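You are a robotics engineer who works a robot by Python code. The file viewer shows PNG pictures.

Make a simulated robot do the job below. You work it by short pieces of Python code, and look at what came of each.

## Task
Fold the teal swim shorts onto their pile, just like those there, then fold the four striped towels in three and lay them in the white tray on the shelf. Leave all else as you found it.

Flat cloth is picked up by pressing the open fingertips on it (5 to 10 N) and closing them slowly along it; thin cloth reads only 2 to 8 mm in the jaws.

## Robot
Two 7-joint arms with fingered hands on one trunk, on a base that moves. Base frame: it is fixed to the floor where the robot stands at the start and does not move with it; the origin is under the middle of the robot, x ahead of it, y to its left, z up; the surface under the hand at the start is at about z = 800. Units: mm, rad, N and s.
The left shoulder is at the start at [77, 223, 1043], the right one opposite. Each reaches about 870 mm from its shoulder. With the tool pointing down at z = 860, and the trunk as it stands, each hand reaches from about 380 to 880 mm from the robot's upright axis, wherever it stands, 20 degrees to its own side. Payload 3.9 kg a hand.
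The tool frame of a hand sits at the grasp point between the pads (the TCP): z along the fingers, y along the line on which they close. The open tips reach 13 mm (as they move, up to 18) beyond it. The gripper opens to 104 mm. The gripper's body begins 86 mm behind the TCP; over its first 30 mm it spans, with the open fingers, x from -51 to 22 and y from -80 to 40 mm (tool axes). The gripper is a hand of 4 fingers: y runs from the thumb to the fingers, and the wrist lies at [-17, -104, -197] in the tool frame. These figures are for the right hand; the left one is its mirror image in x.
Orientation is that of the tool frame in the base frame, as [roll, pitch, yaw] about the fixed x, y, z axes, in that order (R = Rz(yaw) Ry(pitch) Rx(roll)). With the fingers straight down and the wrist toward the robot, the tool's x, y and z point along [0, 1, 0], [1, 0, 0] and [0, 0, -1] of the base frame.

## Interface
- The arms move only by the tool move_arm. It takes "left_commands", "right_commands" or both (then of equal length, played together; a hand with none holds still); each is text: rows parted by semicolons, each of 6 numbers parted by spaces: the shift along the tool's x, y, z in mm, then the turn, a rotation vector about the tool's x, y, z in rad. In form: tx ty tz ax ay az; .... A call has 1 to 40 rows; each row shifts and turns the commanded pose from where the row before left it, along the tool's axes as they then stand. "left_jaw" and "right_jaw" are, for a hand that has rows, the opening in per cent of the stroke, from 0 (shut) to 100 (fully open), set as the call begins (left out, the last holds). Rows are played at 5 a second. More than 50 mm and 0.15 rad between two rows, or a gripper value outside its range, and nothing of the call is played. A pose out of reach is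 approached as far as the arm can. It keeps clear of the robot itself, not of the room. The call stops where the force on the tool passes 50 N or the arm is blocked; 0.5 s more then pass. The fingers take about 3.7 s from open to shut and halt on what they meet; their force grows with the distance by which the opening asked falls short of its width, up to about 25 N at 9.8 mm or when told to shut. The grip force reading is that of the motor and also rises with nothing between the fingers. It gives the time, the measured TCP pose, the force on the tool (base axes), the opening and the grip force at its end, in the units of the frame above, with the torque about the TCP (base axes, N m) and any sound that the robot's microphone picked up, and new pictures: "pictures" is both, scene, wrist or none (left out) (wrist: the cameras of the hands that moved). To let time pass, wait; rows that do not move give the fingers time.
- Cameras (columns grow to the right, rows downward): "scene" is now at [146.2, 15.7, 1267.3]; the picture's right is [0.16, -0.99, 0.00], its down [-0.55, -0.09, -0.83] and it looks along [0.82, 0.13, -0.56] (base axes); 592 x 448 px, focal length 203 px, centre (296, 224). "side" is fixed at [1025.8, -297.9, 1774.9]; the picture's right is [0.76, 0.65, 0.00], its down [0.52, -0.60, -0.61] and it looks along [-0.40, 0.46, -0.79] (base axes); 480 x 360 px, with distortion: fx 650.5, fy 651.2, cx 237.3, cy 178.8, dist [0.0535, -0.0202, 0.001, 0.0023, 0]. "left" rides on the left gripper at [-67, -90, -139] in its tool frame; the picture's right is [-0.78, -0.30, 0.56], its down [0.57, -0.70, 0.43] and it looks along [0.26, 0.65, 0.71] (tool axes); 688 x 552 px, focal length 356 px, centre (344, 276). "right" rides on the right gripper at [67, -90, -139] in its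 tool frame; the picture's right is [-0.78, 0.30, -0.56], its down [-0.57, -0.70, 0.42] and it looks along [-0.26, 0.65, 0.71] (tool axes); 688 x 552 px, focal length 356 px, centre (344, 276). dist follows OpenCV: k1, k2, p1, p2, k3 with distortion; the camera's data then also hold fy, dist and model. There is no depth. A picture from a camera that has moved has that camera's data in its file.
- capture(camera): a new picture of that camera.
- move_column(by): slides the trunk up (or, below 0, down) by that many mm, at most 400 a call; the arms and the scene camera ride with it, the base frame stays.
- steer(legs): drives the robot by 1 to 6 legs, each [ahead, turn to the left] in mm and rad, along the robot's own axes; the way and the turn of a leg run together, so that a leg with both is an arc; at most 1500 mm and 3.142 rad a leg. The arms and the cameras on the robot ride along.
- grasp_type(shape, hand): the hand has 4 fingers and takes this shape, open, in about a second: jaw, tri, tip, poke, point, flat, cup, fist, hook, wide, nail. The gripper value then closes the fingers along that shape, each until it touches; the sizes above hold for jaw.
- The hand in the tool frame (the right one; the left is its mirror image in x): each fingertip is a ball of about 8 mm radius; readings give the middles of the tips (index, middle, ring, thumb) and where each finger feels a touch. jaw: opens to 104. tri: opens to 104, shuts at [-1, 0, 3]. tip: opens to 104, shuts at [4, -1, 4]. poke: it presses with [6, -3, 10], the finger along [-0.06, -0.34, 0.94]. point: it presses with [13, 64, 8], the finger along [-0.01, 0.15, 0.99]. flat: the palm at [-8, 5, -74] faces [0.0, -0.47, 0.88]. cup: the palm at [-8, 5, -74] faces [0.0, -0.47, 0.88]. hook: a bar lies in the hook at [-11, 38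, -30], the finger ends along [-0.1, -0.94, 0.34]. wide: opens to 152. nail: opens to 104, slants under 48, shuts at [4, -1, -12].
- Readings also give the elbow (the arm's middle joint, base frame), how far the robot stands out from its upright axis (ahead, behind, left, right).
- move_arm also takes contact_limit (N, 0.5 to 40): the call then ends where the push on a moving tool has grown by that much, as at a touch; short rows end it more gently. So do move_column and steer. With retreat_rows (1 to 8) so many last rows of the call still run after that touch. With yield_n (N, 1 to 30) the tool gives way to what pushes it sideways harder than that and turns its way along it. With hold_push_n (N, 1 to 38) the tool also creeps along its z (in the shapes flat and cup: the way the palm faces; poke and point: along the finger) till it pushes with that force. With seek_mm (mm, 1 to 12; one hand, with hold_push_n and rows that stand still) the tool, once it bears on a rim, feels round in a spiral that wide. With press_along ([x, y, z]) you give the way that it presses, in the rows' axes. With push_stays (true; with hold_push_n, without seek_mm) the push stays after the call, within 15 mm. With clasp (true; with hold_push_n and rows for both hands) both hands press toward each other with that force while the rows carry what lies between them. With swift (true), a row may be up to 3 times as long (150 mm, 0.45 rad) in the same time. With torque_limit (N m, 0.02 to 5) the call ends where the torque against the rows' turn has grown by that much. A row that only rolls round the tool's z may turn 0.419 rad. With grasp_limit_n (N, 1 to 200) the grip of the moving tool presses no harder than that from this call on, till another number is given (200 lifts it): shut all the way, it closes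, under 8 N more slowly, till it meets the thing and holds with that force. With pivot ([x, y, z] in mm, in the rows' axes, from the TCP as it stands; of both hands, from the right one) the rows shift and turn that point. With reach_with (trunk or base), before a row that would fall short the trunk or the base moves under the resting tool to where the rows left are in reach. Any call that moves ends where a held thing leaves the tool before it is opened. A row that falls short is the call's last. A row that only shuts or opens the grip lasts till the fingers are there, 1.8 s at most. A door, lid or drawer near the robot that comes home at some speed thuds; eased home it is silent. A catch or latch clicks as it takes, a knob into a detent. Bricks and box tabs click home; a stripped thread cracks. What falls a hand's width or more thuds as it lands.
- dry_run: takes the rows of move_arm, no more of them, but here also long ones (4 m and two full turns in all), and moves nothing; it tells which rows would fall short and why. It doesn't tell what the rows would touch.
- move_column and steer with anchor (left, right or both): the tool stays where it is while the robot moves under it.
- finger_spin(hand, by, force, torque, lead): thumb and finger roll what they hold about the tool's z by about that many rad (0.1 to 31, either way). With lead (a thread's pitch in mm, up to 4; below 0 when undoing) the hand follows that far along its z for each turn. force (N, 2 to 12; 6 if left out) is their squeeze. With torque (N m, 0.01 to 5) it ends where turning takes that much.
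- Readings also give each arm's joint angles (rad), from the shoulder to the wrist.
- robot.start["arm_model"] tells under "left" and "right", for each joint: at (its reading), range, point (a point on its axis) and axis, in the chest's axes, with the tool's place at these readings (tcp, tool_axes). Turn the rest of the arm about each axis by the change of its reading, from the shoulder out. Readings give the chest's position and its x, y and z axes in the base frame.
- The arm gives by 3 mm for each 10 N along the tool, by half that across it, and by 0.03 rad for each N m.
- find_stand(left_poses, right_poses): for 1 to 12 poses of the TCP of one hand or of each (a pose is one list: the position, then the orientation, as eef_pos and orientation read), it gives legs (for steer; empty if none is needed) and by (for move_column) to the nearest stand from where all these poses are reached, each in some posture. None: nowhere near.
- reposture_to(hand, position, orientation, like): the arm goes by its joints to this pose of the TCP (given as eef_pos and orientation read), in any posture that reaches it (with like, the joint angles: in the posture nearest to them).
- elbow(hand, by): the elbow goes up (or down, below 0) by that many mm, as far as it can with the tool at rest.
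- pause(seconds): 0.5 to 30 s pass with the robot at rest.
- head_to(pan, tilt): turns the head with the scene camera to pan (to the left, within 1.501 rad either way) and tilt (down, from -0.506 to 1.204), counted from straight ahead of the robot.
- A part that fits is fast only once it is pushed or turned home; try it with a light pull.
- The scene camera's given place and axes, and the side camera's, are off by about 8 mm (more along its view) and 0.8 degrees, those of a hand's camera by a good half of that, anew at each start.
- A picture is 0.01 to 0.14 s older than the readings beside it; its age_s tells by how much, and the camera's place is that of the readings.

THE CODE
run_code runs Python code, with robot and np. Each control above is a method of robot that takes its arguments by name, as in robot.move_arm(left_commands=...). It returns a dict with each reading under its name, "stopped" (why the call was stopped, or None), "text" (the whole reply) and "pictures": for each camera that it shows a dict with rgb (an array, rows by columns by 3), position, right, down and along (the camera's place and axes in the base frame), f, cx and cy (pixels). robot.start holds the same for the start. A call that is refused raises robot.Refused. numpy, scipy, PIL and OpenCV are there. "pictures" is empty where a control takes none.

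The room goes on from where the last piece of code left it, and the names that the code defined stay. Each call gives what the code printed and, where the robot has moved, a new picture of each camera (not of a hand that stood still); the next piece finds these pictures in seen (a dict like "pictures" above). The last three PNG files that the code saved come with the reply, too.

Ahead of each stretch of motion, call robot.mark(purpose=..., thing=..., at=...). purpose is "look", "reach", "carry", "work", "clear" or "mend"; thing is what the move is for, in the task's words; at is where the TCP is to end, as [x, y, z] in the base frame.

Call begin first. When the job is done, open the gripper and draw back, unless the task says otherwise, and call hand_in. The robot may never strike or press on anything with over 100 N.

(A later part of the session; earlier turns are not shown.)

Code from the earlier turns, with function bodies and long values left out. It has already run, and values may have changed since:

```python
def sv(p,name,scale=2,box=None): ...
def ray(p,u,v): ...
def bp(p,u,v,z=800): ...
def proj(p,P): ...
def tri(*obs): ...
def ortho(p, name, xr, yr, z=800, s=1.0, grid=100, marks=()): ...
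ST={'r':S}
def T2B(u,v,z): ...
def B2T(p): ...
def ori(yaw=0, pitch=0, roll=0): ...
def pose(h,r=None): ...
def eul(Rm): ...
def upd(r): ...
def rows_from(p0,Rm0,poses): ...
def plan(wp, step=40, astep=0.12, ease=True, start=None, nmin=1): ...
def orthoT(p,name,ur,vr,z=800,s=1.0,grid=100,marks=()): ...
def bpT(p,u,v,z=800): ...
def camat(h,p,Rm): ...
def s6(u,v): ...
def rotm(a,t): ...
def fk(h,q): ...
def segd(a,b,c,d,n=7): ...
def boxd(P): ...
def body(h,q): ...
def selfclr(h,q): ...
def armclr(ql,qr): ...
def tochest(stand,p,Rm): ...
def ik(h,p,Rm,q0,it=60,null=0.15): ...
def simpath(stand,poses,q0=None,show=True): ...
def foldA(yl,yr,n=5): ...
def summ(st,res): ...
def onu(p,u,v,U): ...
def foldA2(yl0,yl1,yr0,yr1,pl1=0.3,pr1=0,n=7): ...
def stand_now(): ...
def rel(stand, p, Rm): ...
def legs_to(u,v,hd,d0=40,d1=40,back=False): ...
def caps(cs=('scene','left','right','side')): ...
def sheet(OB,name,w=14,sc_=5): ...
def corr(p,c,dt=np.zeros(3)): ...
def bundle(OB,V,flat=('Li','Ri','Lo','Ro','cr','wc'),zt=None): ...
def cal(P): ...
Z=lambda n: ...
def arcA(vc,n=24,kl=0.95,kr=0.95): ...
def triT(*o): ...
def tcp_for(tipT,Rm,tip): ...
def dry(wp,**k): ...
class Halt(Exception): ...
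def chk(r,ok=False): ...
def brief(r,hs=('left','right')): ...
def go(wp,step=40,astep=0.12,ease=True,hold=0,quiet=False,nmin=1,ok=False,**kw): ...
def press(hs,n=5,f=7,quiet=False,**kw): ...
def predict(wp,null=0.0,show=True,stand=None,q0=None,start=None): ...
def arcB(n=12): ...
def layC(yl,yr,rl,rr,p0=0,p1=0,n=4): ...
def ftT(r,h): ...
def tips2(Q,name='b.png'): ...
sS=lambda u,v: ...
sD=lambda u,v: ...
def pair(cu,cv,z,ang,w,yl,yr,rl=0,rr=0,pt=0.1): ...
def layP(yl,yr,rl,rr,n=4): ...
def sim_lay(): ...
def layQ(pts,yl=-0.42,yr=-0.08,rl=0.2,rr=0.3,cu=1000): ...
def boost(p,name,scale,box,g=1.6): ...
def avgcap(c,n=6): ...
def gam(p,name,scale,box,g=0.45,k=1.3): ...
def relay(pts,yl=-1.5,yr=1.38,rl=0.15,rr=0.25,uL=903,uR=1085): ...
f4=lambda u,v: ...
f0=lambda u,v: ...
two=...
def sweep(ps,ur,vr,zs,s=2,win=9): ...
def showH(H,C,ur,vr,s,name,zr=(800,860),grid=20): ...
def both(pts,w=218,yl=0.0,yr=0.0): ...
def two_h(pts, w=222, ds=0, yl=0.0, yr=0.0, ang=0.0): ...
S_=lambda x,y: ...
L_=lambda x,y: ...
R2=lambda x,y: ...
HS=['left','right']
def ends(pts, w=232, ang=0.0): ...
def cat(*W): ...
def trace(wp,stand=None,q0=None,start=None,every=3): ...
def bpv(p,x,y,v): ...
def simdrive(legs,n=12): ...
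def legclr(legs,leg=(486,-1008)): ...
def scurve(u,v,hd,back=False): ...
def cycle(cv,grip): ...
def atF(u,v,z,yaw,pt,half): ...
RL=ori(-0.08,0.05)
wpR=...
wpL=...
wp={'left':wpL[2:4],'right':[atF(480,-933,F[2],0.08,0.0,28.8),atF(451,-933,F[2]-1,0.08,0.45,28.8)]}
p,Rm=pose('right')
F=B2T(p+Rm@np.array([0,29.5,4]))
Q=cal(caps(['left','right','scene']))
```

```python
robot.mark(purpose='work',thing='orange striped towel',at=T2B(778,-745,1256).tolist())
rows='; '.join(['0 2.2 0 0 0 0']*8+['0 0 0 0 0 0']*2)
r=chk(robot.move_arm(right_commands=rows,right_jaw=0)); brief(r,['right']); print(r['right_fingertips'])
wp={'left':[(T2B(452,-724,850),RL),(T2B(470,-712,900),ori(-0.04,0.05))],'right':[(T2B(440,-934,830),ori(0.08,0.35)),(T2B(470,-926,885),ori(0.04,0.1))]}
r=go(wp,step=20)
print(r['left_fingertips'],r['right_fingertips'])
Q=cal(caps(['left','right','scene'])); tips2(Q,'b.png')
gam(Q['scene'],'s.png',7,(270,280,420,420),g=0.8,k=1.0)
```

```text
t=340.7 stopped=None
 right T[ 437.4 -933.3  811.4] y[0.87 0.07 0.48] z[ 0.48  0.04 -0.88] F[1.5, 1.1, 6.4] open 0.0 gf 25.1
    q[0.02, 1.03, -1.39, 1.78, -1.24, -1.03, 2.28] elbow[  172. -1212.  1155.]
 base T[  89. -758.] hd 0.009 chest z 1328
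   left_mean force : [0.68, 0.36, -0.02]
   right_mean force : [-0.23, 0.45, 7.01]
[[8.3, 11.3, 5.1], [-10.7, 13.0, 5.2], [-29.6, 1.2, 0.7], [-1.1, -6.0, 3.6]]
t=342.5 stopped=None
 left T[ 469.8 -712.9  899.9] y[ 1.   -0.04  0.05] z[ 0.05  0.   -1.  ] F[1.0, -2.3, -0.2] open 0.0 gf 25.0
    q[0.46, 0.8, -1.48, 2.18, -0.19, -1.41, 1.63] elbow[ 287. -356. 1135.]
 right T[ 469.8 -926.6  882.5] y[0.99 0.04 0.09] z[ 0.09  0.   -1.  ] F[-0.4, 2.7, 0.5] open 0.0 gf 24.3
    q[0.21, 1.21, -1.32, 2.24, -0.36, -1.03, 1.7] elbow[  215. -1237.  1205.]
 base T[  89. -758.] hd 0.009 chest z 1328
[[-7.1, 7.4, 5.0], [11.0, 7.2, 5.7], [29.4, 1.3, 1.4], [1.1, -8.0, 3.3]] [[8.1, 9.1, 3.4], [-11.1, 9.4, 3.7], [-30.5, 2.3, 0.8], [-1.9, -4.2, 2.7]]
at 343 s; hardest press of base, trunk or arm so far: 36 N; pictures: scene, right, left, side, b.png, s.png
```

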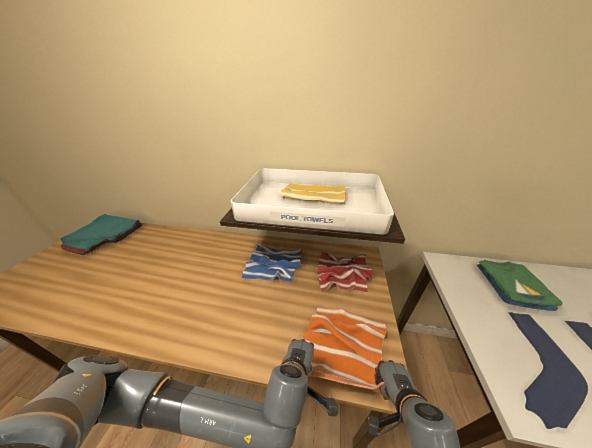

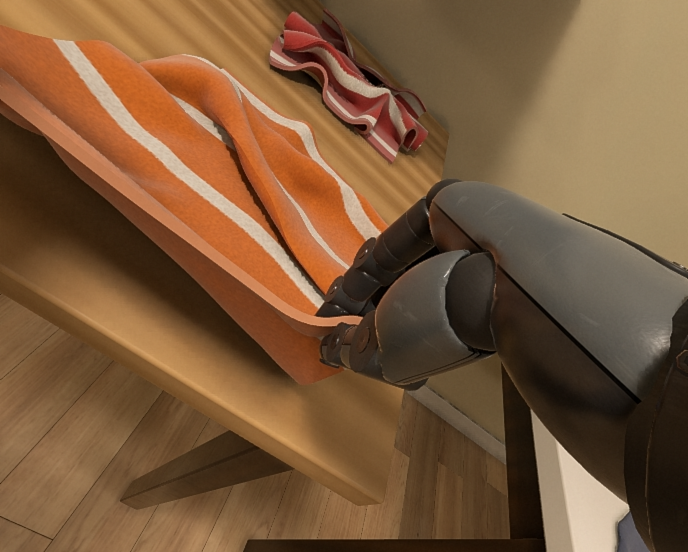

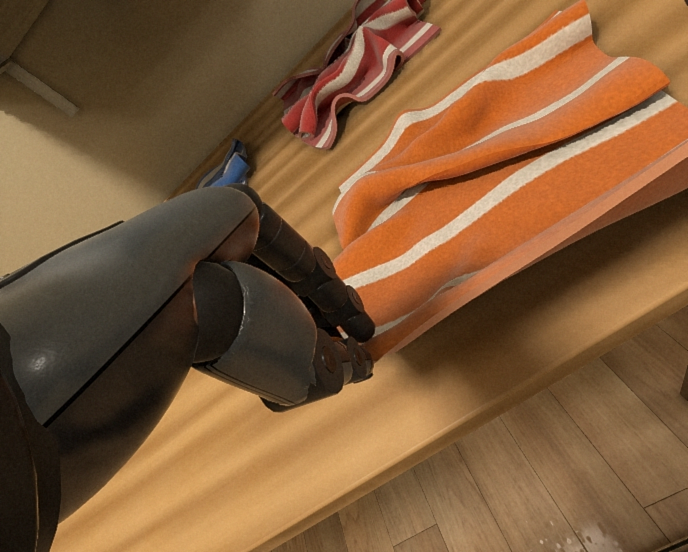

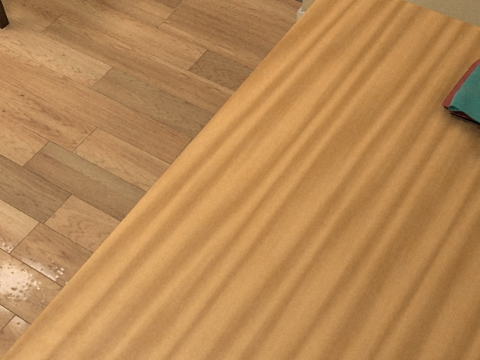

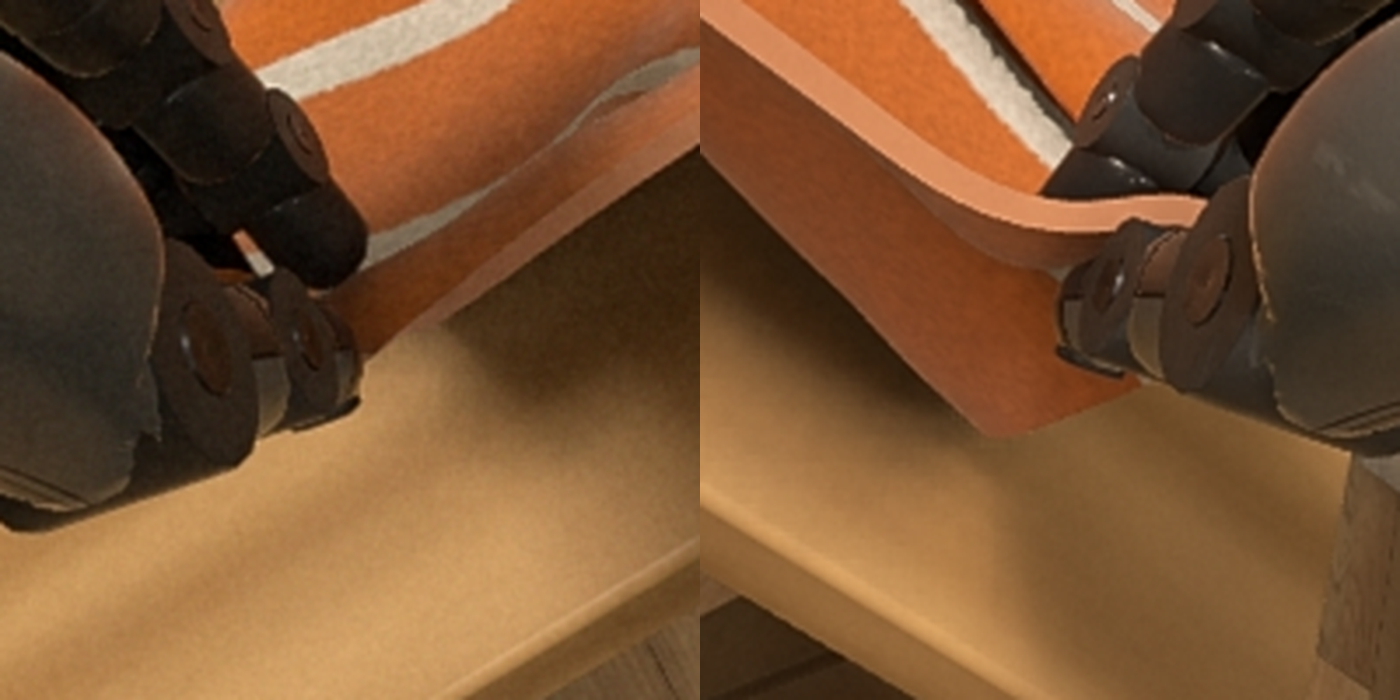

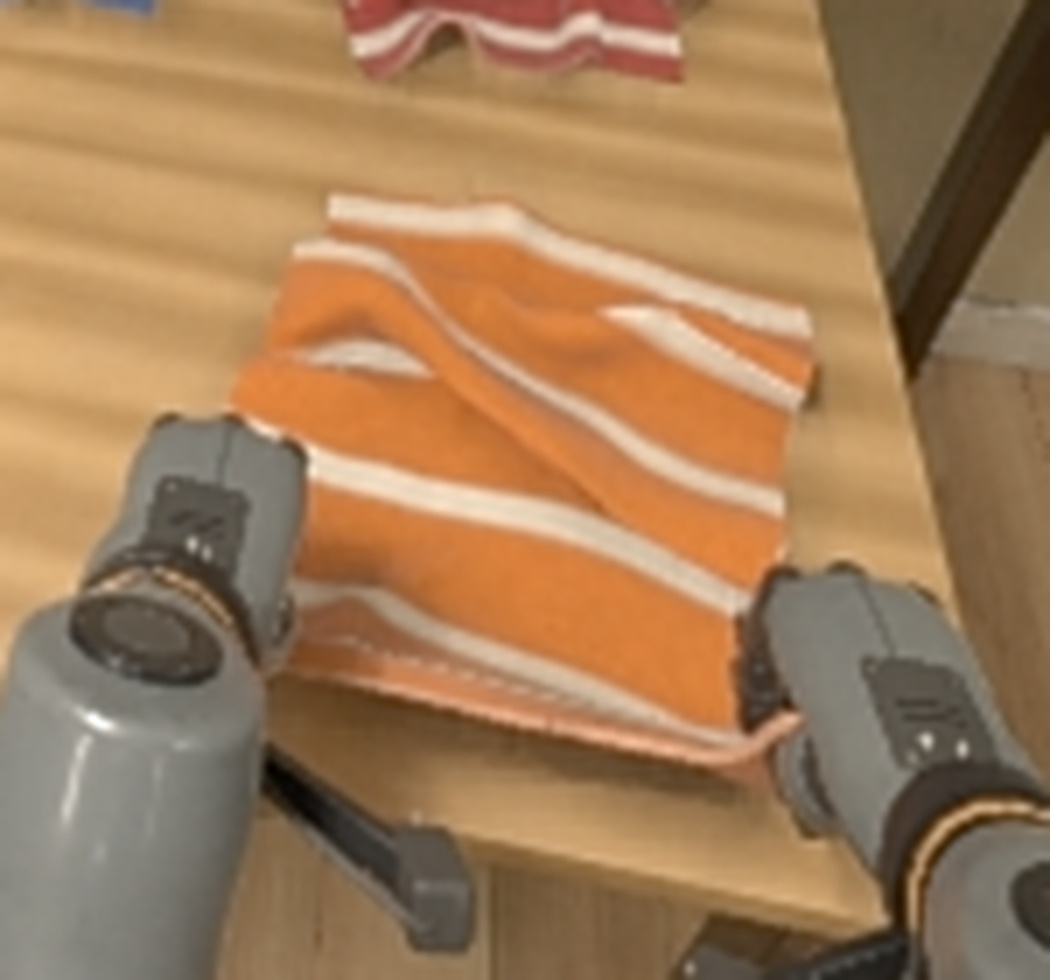

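```python
cv=-770; W=209
wp=two_h([(520,-812,990,0.03,0),(610,-795,1140,0.03,0),(715,-778,1245,0.1,0),(778,cv,1258,0.15,0)],w=W,ds=12)
predict(wp); ok=dry(wp,step=30)
if ok:
    r=go(wp,step=30,hold=2); print(r['left_fingertips'],r['right_fingertips'])
    Q=cal(caps(['left','right','scene']))
    gam(Q['scene'],'s.png',5,(255,170,405,350),g=0.8,k=1.0)
    two(Q,(620,920),(-970,-570),815,'a.png',s=1.8,grid=50)
```

```text
{'err': 0.0, 'elbz': 1140.2, 'self': 93.87, 'arms': 39.15, 'lim': 0.32, 'q4': 2.48, 'shelf': 71.14, 'wall': 362.0} {'left': ([1.19, 0.75, -0.81, 1.7, 0.73, -1.49, 0.99], [433.0, -411.0, 1296.0]), 'right': ([1.23, 0.93, -0.93, 1.77, 0.84, -1.38, 1.06], [420.0, -1139.0, 1323.0])}
18 rows: every row is in reach
t=346.7 stopped=None
 left T[ 777.9 -664.4 1264.6] y[ 0.99 -0.    0.15] z[ 0.15  0.   -0.99] F[0.6, -1.0, -0.7] open 0.0 gf 24.8
    q[1.2, 0.76, -0.82, 1.7, 0.74, -1.48, 1.0] elbow[ 433. -408. 1298.]
 right T[ 777.1 -875.7 1251.7] y[0.99 0.   0.15] z[ 0.15  0.01 -0.99] F[-0.4, 2.0, -0.4] open 0.0 gf 24.5
    q[1.22, 0.94, -0.93, 1.78, 0.84, -1.37, 1.06] elbow[  418. -1140.  1323.]
 base T[  89. -758.] hd 0.009 chest z 1329
   left_mean force : [0.89, -1.02, -0.32]
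   right_mean force : [0.0, 2.14, -0.15]
[[-7.8, 7.0, 5.4], [11.0, 7.2, 5.7], [29.4, 1.3, 1.4], [1.7, -8.0, 2.3]] [[8.1, 9.1, 3.4], [-11.1, 9.4, 3.7], [-30.5, 2.3, 0.8], [-1.9, -4.2, 2.7]]
at 347 s; hardest press of base, trunk or arm so far: 36 N; pictures: scene, right, left, side, s.png, a.png
```

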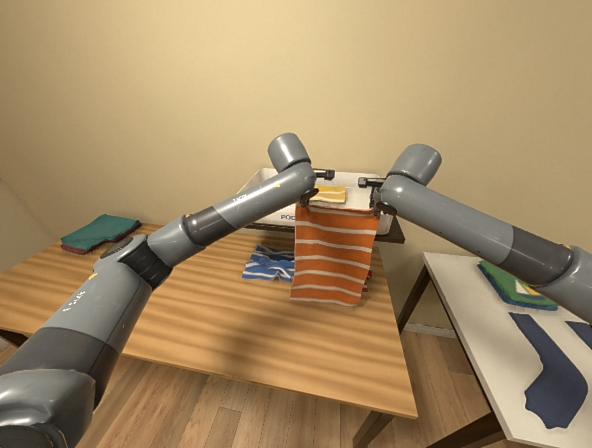

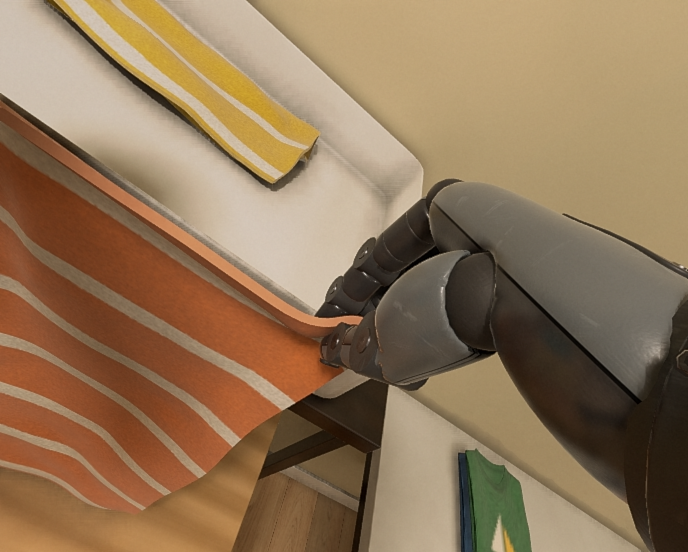

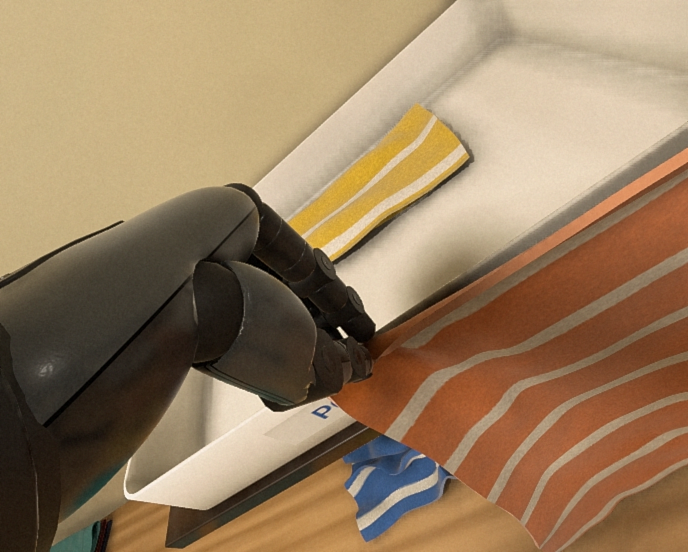

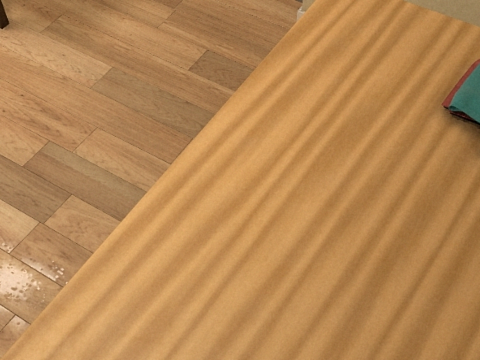

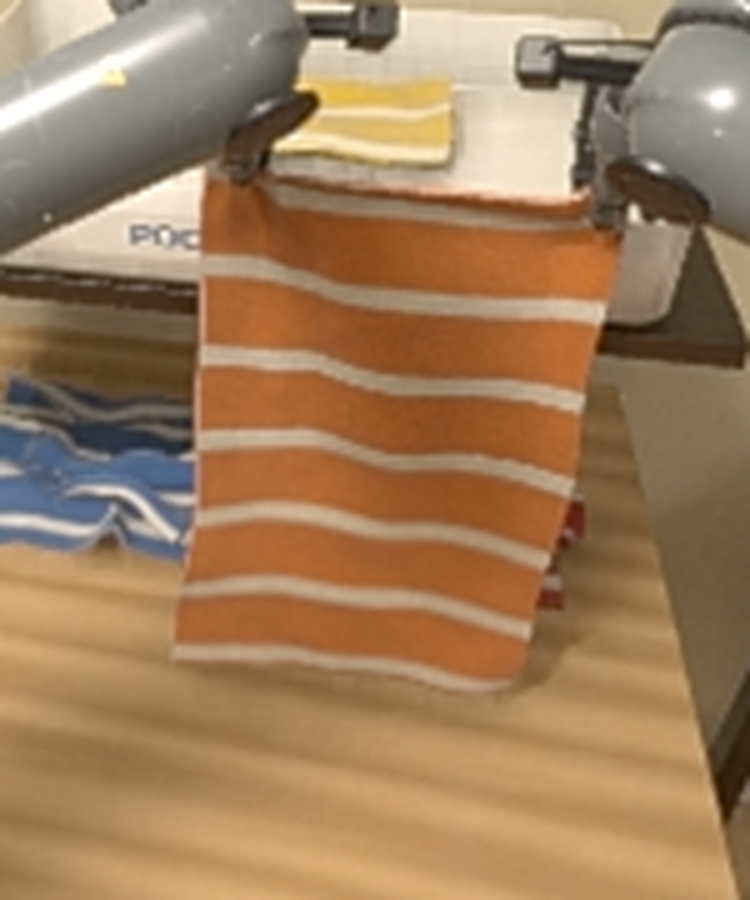

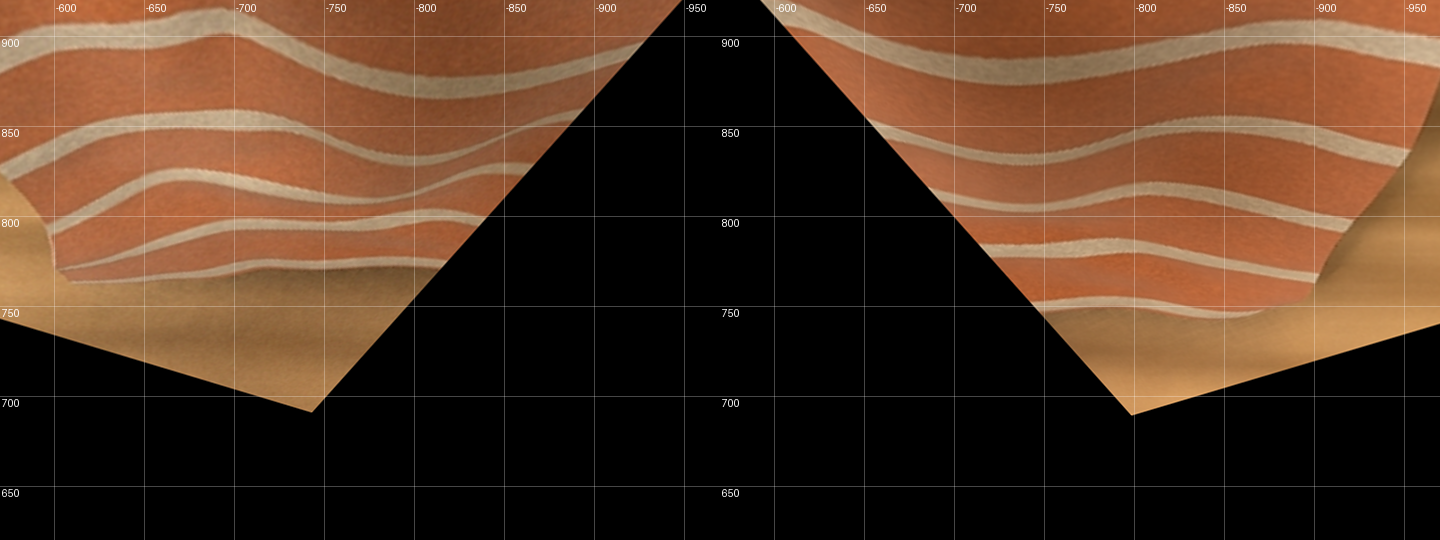

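```python
W=207
wp=two_h([(776,cv,1234,0.12,0),(745,cv,1210,0.08,0),(697,cv,1166,0.03,0),(600,cv,1068,-0.05,0),(516,cv,983,-0.15,0)],w=W,ds=0)
predict(wp); ok=dry(wp,step=28)
if ok:
    r=go(wp,step=28)
    Q=cal(caps(['left','right','scene']))
    two(Q,(440,860),(-970,-570),806,'a.png',s=1.8,grid=50)
```

```text
{'err': 0.0, 'elbz': 1175.34, 'self': 139.35, 'arms': 36.53, 'lim': 0.46, 'q4': 2.39, 'shelf': 45.76, 'wall': 362.97} {'left': ([0.52, 0.93, -1.12, 2.34, 0.36, -1.5, 1.39], [301.0, -330.0, 1175.0]), 'right': ([0.62, 1.12, -1.21, 2.39, 0.42, -1.38, 1.49], [310.0, -1212.0, 1225.0])}
16 rows: every row is in reach
t=354.9 stopped=None
 left T[ 515.2 -667.7  984.1] y[ 0.99 -0.   -0.15] z[-0.15 -0.01 -0.99] F[0.9, 0.5, -0.1] open 0.0 gf 25.4
    q[0.52, 0.93, -1.11, 2.34, 0.36, -1.5, 1.39] elbow[ 301. -330. 1175.]
 right T[ 515.7 -873.7  984.2] y[ 0.99 -0.01 -0.15] z[-0.15 -0.   -0.99] F[0.3, 0.5, 0.0] open 0.0 gf 24.6
    q[0.62, 1.11, -1.21, 2.39, 0.43, -1.39, 1.48] elbow[  309. -1211.  1225.]
 base T[  89. -758.] hd 0.009 chest z 1329
at 355 s; hardest press of base, trunk or arm so far: 36 N; pictures: scene, right, left, side, a.png
```

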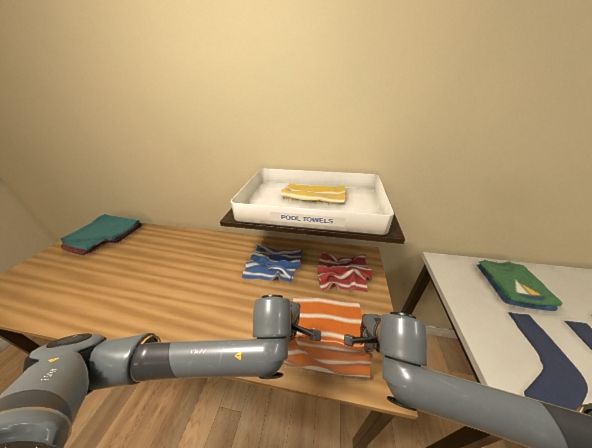

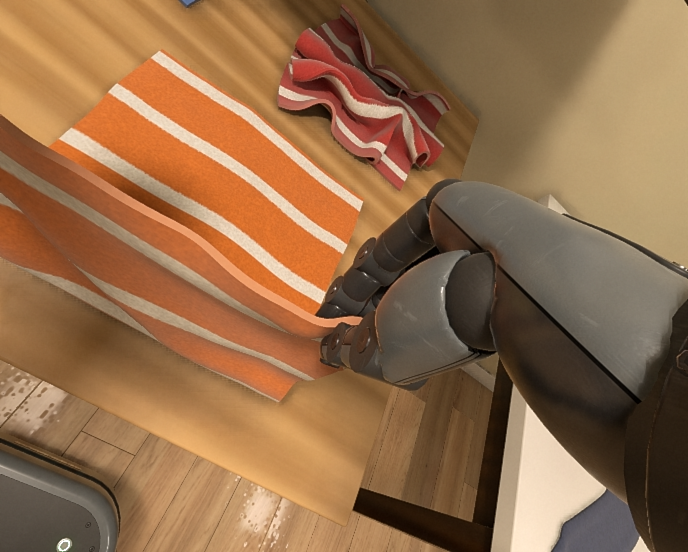

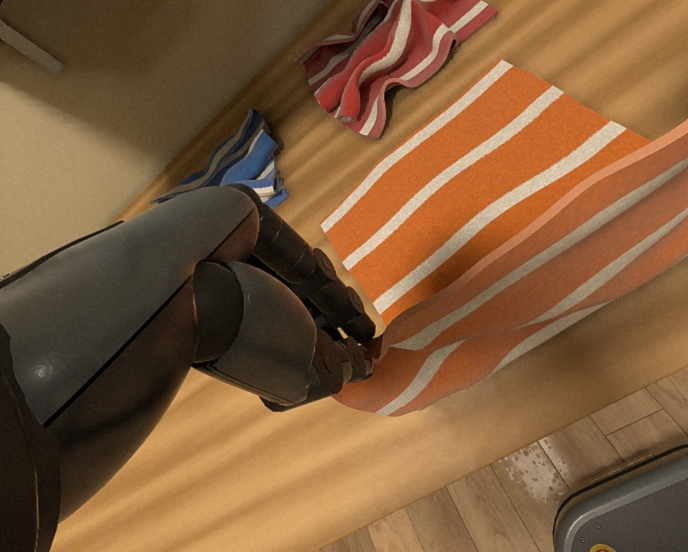

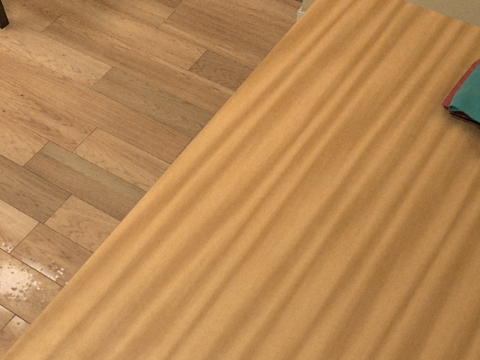

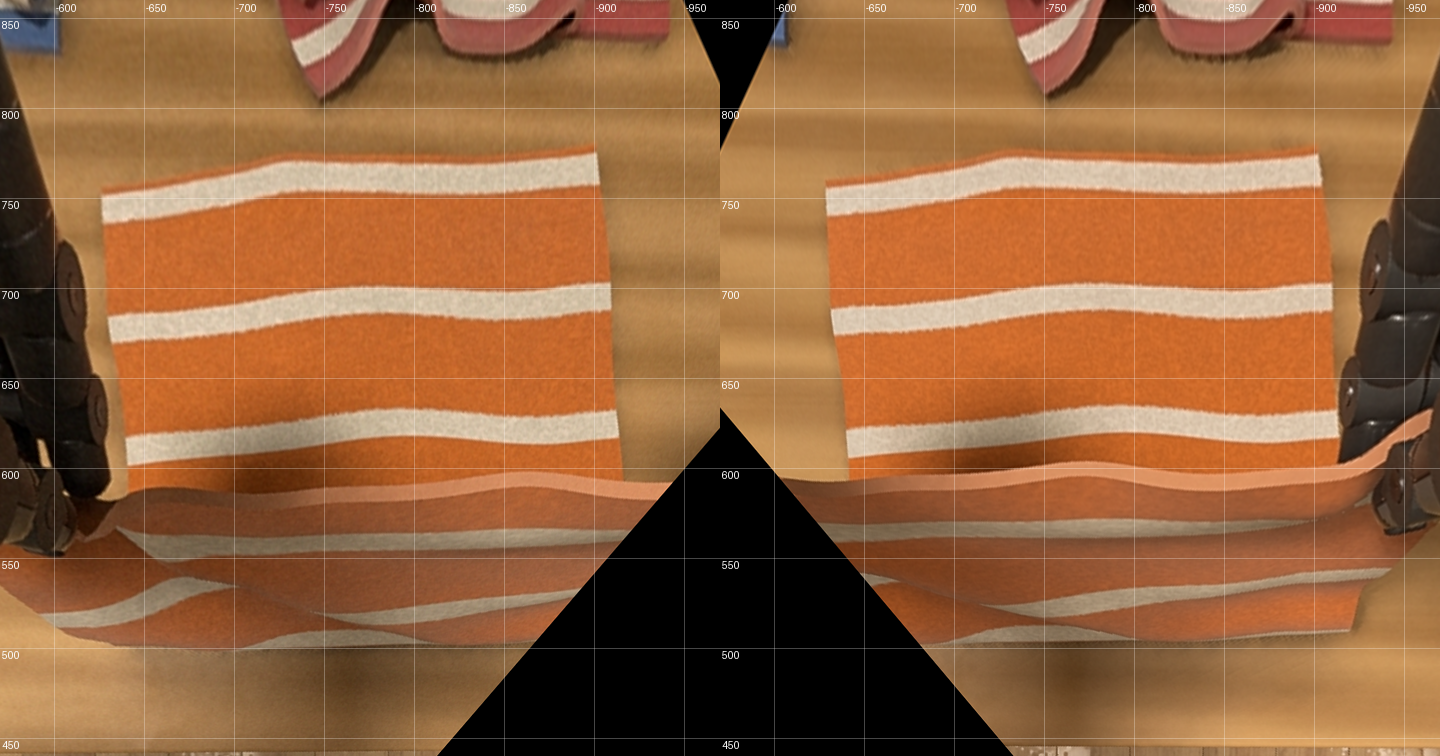

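```python
A=0.07; vc=lambda u:-778+(u-600)*np.tan(A)
P_=[(494,955,-0.25),(494,925,-0.3),(528,902,-0.4),(561,870,-0.5),(581,846,-0.55),(581,833,-0.55)]
wp=two_h([(u,vc(u),z,pt,0) for u,z,pt in P_],w=210,ang=A)
predict(wp); ok=dry(wp,step=22)
if ok:
    robot.mark(purpose='work',thing='orange striped towel',at=wp['left'][-1][0].tolist())
    r=go(wp,step=22)
    Q=cal(caps(['left','right','scene']))
    two(Q,(420,800),(-970,-590),812,'a.png',s=1.8,grid=50)
```

```text
{'err': 0.0, 'elbz': 1141.13, 'self': 125.58, 'arms': 38.5, 'lim': 0.44, 'q4': 2.4, 'shelf': 146.75, 'wall': 519.04} {'left': ([0.65, 0.6, -1.14, 1.59, 0.76, -1.32, 1.14], [349.0, -413.0, 1141.0]), 'right': ([0.76, 0.76, -1.29, 1.6, 0.92, -1.17, 1.01], [370.0, -1131.0, 1182.0])}
11 rows: every row is in reach
t=358.0 stopped=None
 left T[ 573.3 -673.3  832.1] y[ 0.85  0.06 -0.53] z[-0.52 -0.03 -0.85] F[1.5, -1.0, -0.2] open 0.0 gf 24.8
    q[0.64, 0.6, -1.14, 1.59, 0.76, -1.32, 1.13] elbow[ 348. -413. 1140.]
 right T[ 589.7 -883.1  834.3] y[ 0.85  0.06 -0.52] z[-0.52 -0.04 -0.85] F[-0.3, 1.4, -0.1] open 0.0 gf 24.9
    q[0.76, 0.75, -1.28, 1.6, 0.92, -1.17, 1.0] elbow[  369. -1130.  1182.]
 base T[  89. -758.] hd 0.009 chest z 1329
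at 358 s; hardest press of base, trunk or arm so far: 36 N; pictures: scene, right, left, side, a.png
```

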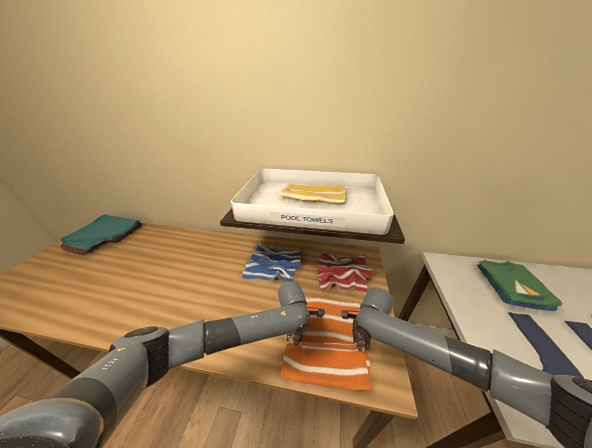

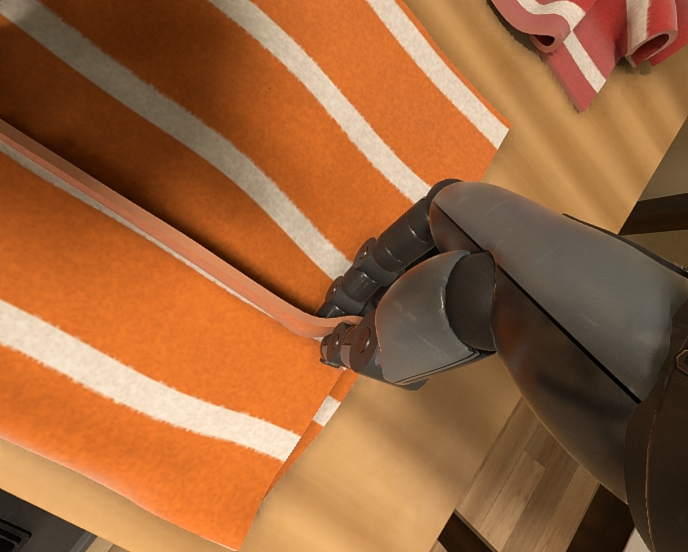

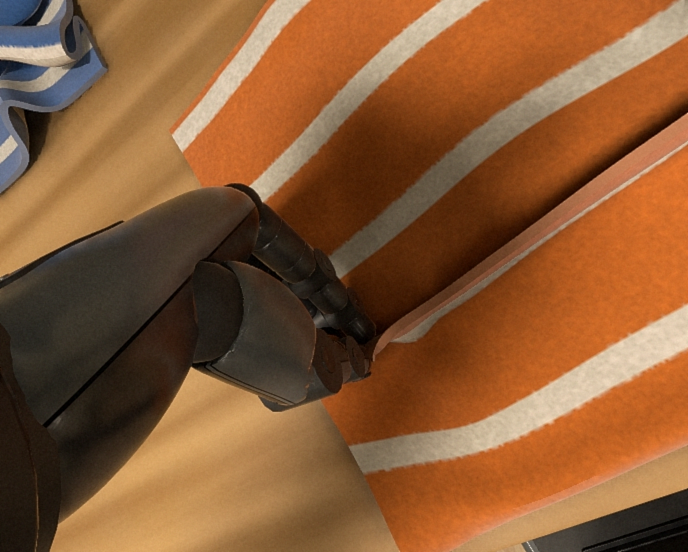

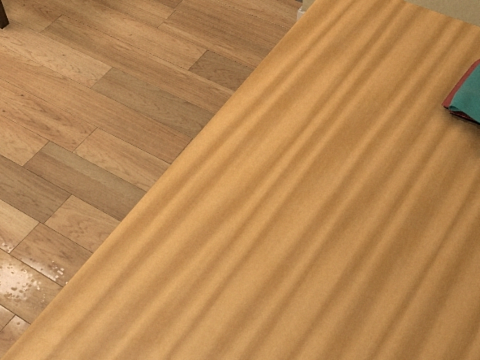

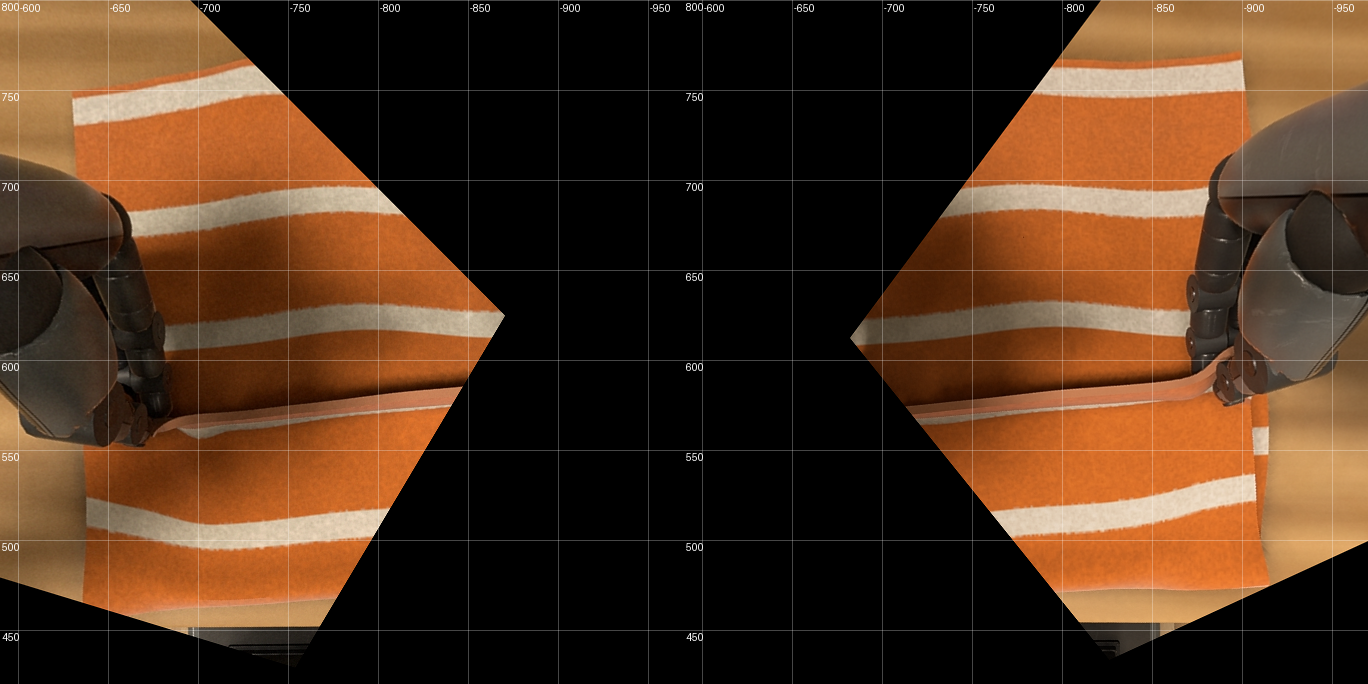

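```python
v0=vc(581)-6
r=go(two_h([(582,v0,833,-0.55,0)],w=208,ang=A),step=10,quiet=True)
robot.mark(purpose='reach',thing='orange striped towel (far end)',at=T2B(751,-765,832).tolist())
r=go(two_h([(583,v0,837,-0.55,0)],w=208,ang=A),nmin=3,left_jaw=22,right_jaw=22,quiet=True,ok=True)
wp=two_h([(622,v0+3,840,-0.55,0),(690,vc(690),858,-0.3,0),(751,-765.5,836,-0.06,0)],w=219,ang=A)
predict(wp)
r=go(wp,step=22,left_jaw=35,right_jaw=35)
Q=cal(caps(['left','right','scene']))
two(Q,(600,840),(-970,-590),806,'a.png',s=1.8,grid=20)
gam(Q['scene'],'s.png',6,(250,270,410,410),g=0.8,k=1.0)
```

```text
{'err': 0.0, 'elbz': 1143.55, 'self': 107.46, 'arms': 44.22, 'lim': 0.69, 'q4': 1.53, 'shelf': 89.06, 'wall': 381.34} {'left': ([0.76, 0.46, -1.18, 1.17, 0.37, -0.9, 1.21], [378.0, -456.0, 1147.0]), 'right': ([0.83, 0.55, -1.28, 1.15, 0.52, -0.75, 1.1], [394.0, -1074.0, 1169.0])}
t=362.2 stopped=None
 left T[ 742.9 -657.3  835.3] y[ 1.    0.06 -0.06] z[-0.06 -0.   -1.  ] F[0.6, 0.7, -0.1] open 35.8 gf 0.0
    q[0.76, 0.46, -1.18, 1.17, 0.37, -0.9, 1.2] elbow[ 378. -455. 1147.]
 right T[ 758.4 -873.4  836.2] y[ 1.    0.08 -0.06] z[-0.06 -0.   -1.  ] F[-0.1, 0.4, 0.1] open 36.5 gf 0.1
    q[0.84, 0.55, -1.3, 1.15, 0.52, -0.74, 1.1] elbow[  394. -1074.  1170.]
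 base T[  89. -758.] hd 0.009 chest z 1329
at 362 s; hardest press of base, trunk or arm so far: 36 N; pictures: scene, right, left, side, a.png, s.png
```

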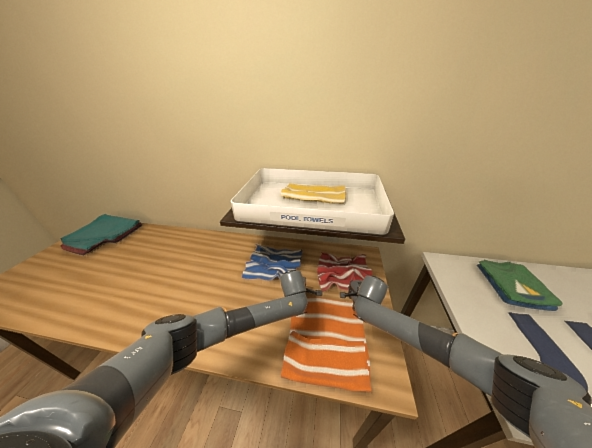

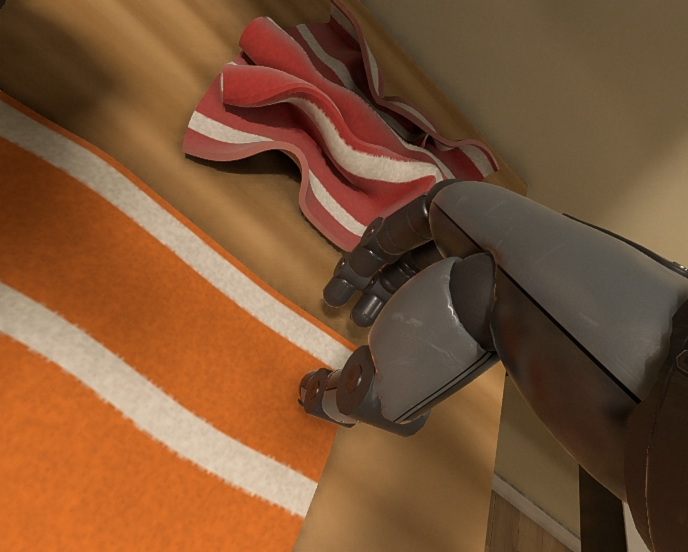

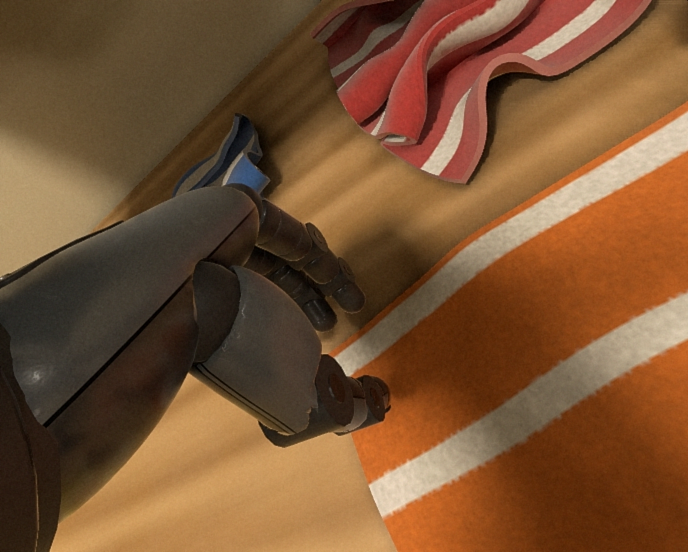

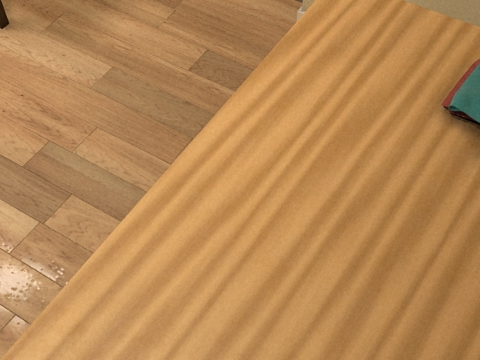

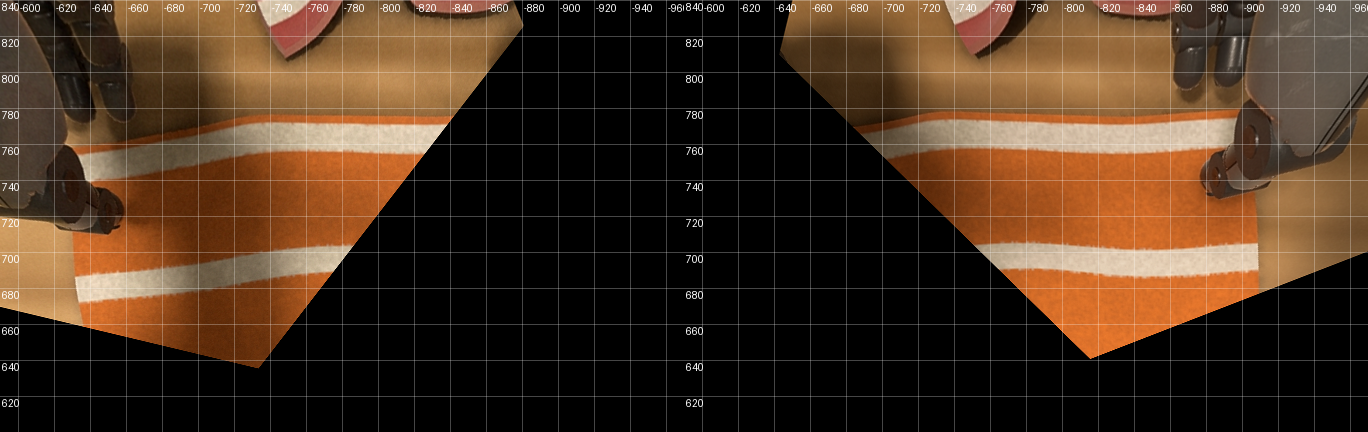

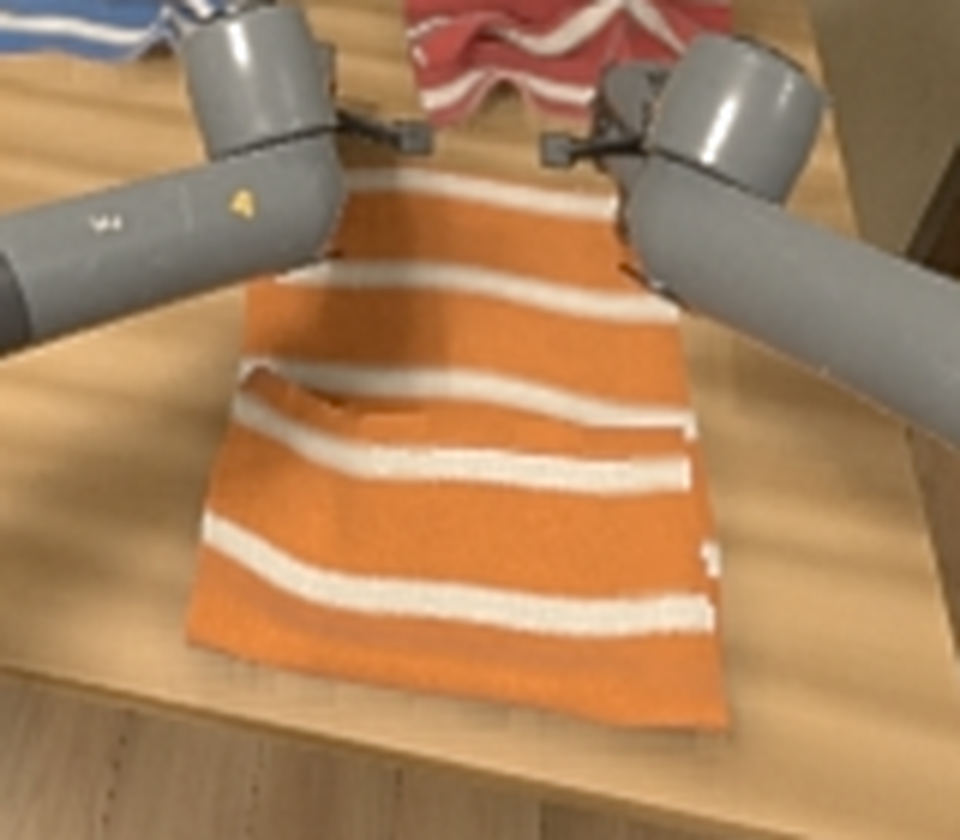

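```python
def held(r=None):
    r=r or ST['r']; o={}
    for h in HS:
        t=np.array(r[h+'_fingertips']); o[h]=round(float((t[0,1]+t[1,1])/2-t[3,1]),1)
    return o
R=ori(A,-0.06)
r=go({'left':[(T2B(747,-657,822),R)],'right':[(T2B(761,-874,822),R)]},step=10,quiet=True)
r=press(HS,5,7,quiet=True)
robot.mark(purpose='work',thing='orange striped towel',at=T2B(504,-785,840).tolist())
r=press(HS,8,7,left_jaw=0,right_jaw=0); print(held())
Q=cal(caps(['left','right','scene'])); tips2(Q,'b.png')
two(Q,(600,840),(-970,-590),806,'a.png',s=1.8,grid=20)
```

```text
t=368.2 stopped=None
 left T[ 746.3 -658.   815. ] y[ 1.    0.07 -0.05] z[-0.05 -0.01 -1.  ] F[1.5, 0.7, 7.3] open 0.0 gf 25.1
    q[0.76, 0.4, -1.19, 1.04, 0.35, -0.84, 1.22] elbow[ 378. -472. 1140.]
 right T[ 759.3 -873.4  815. ] y[ 1.    0.07 -0.06] z[-0.06 -0.   -1.  ] F[-2.2, 0.0, 6.8] open 0.0 gf 24.5
    q[0.83, 0.48, -1.31, 1.03, 0.53, -0.7, 1.09] elbow[  394. -1056.  1162.]
 base T[  89. -758.] hd 0.009 chest z 1329
   left_mean force : [0.61, -0.03, 6.51]
   right_mean force : [-1.97, 0.25, 6.88]
{'left': 16.1, 'right': 16.7}
at 368 s; hardest press of base, trunk or arm so far: 36 N; pictures: scene, right, left, side, b.png, a.png
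```

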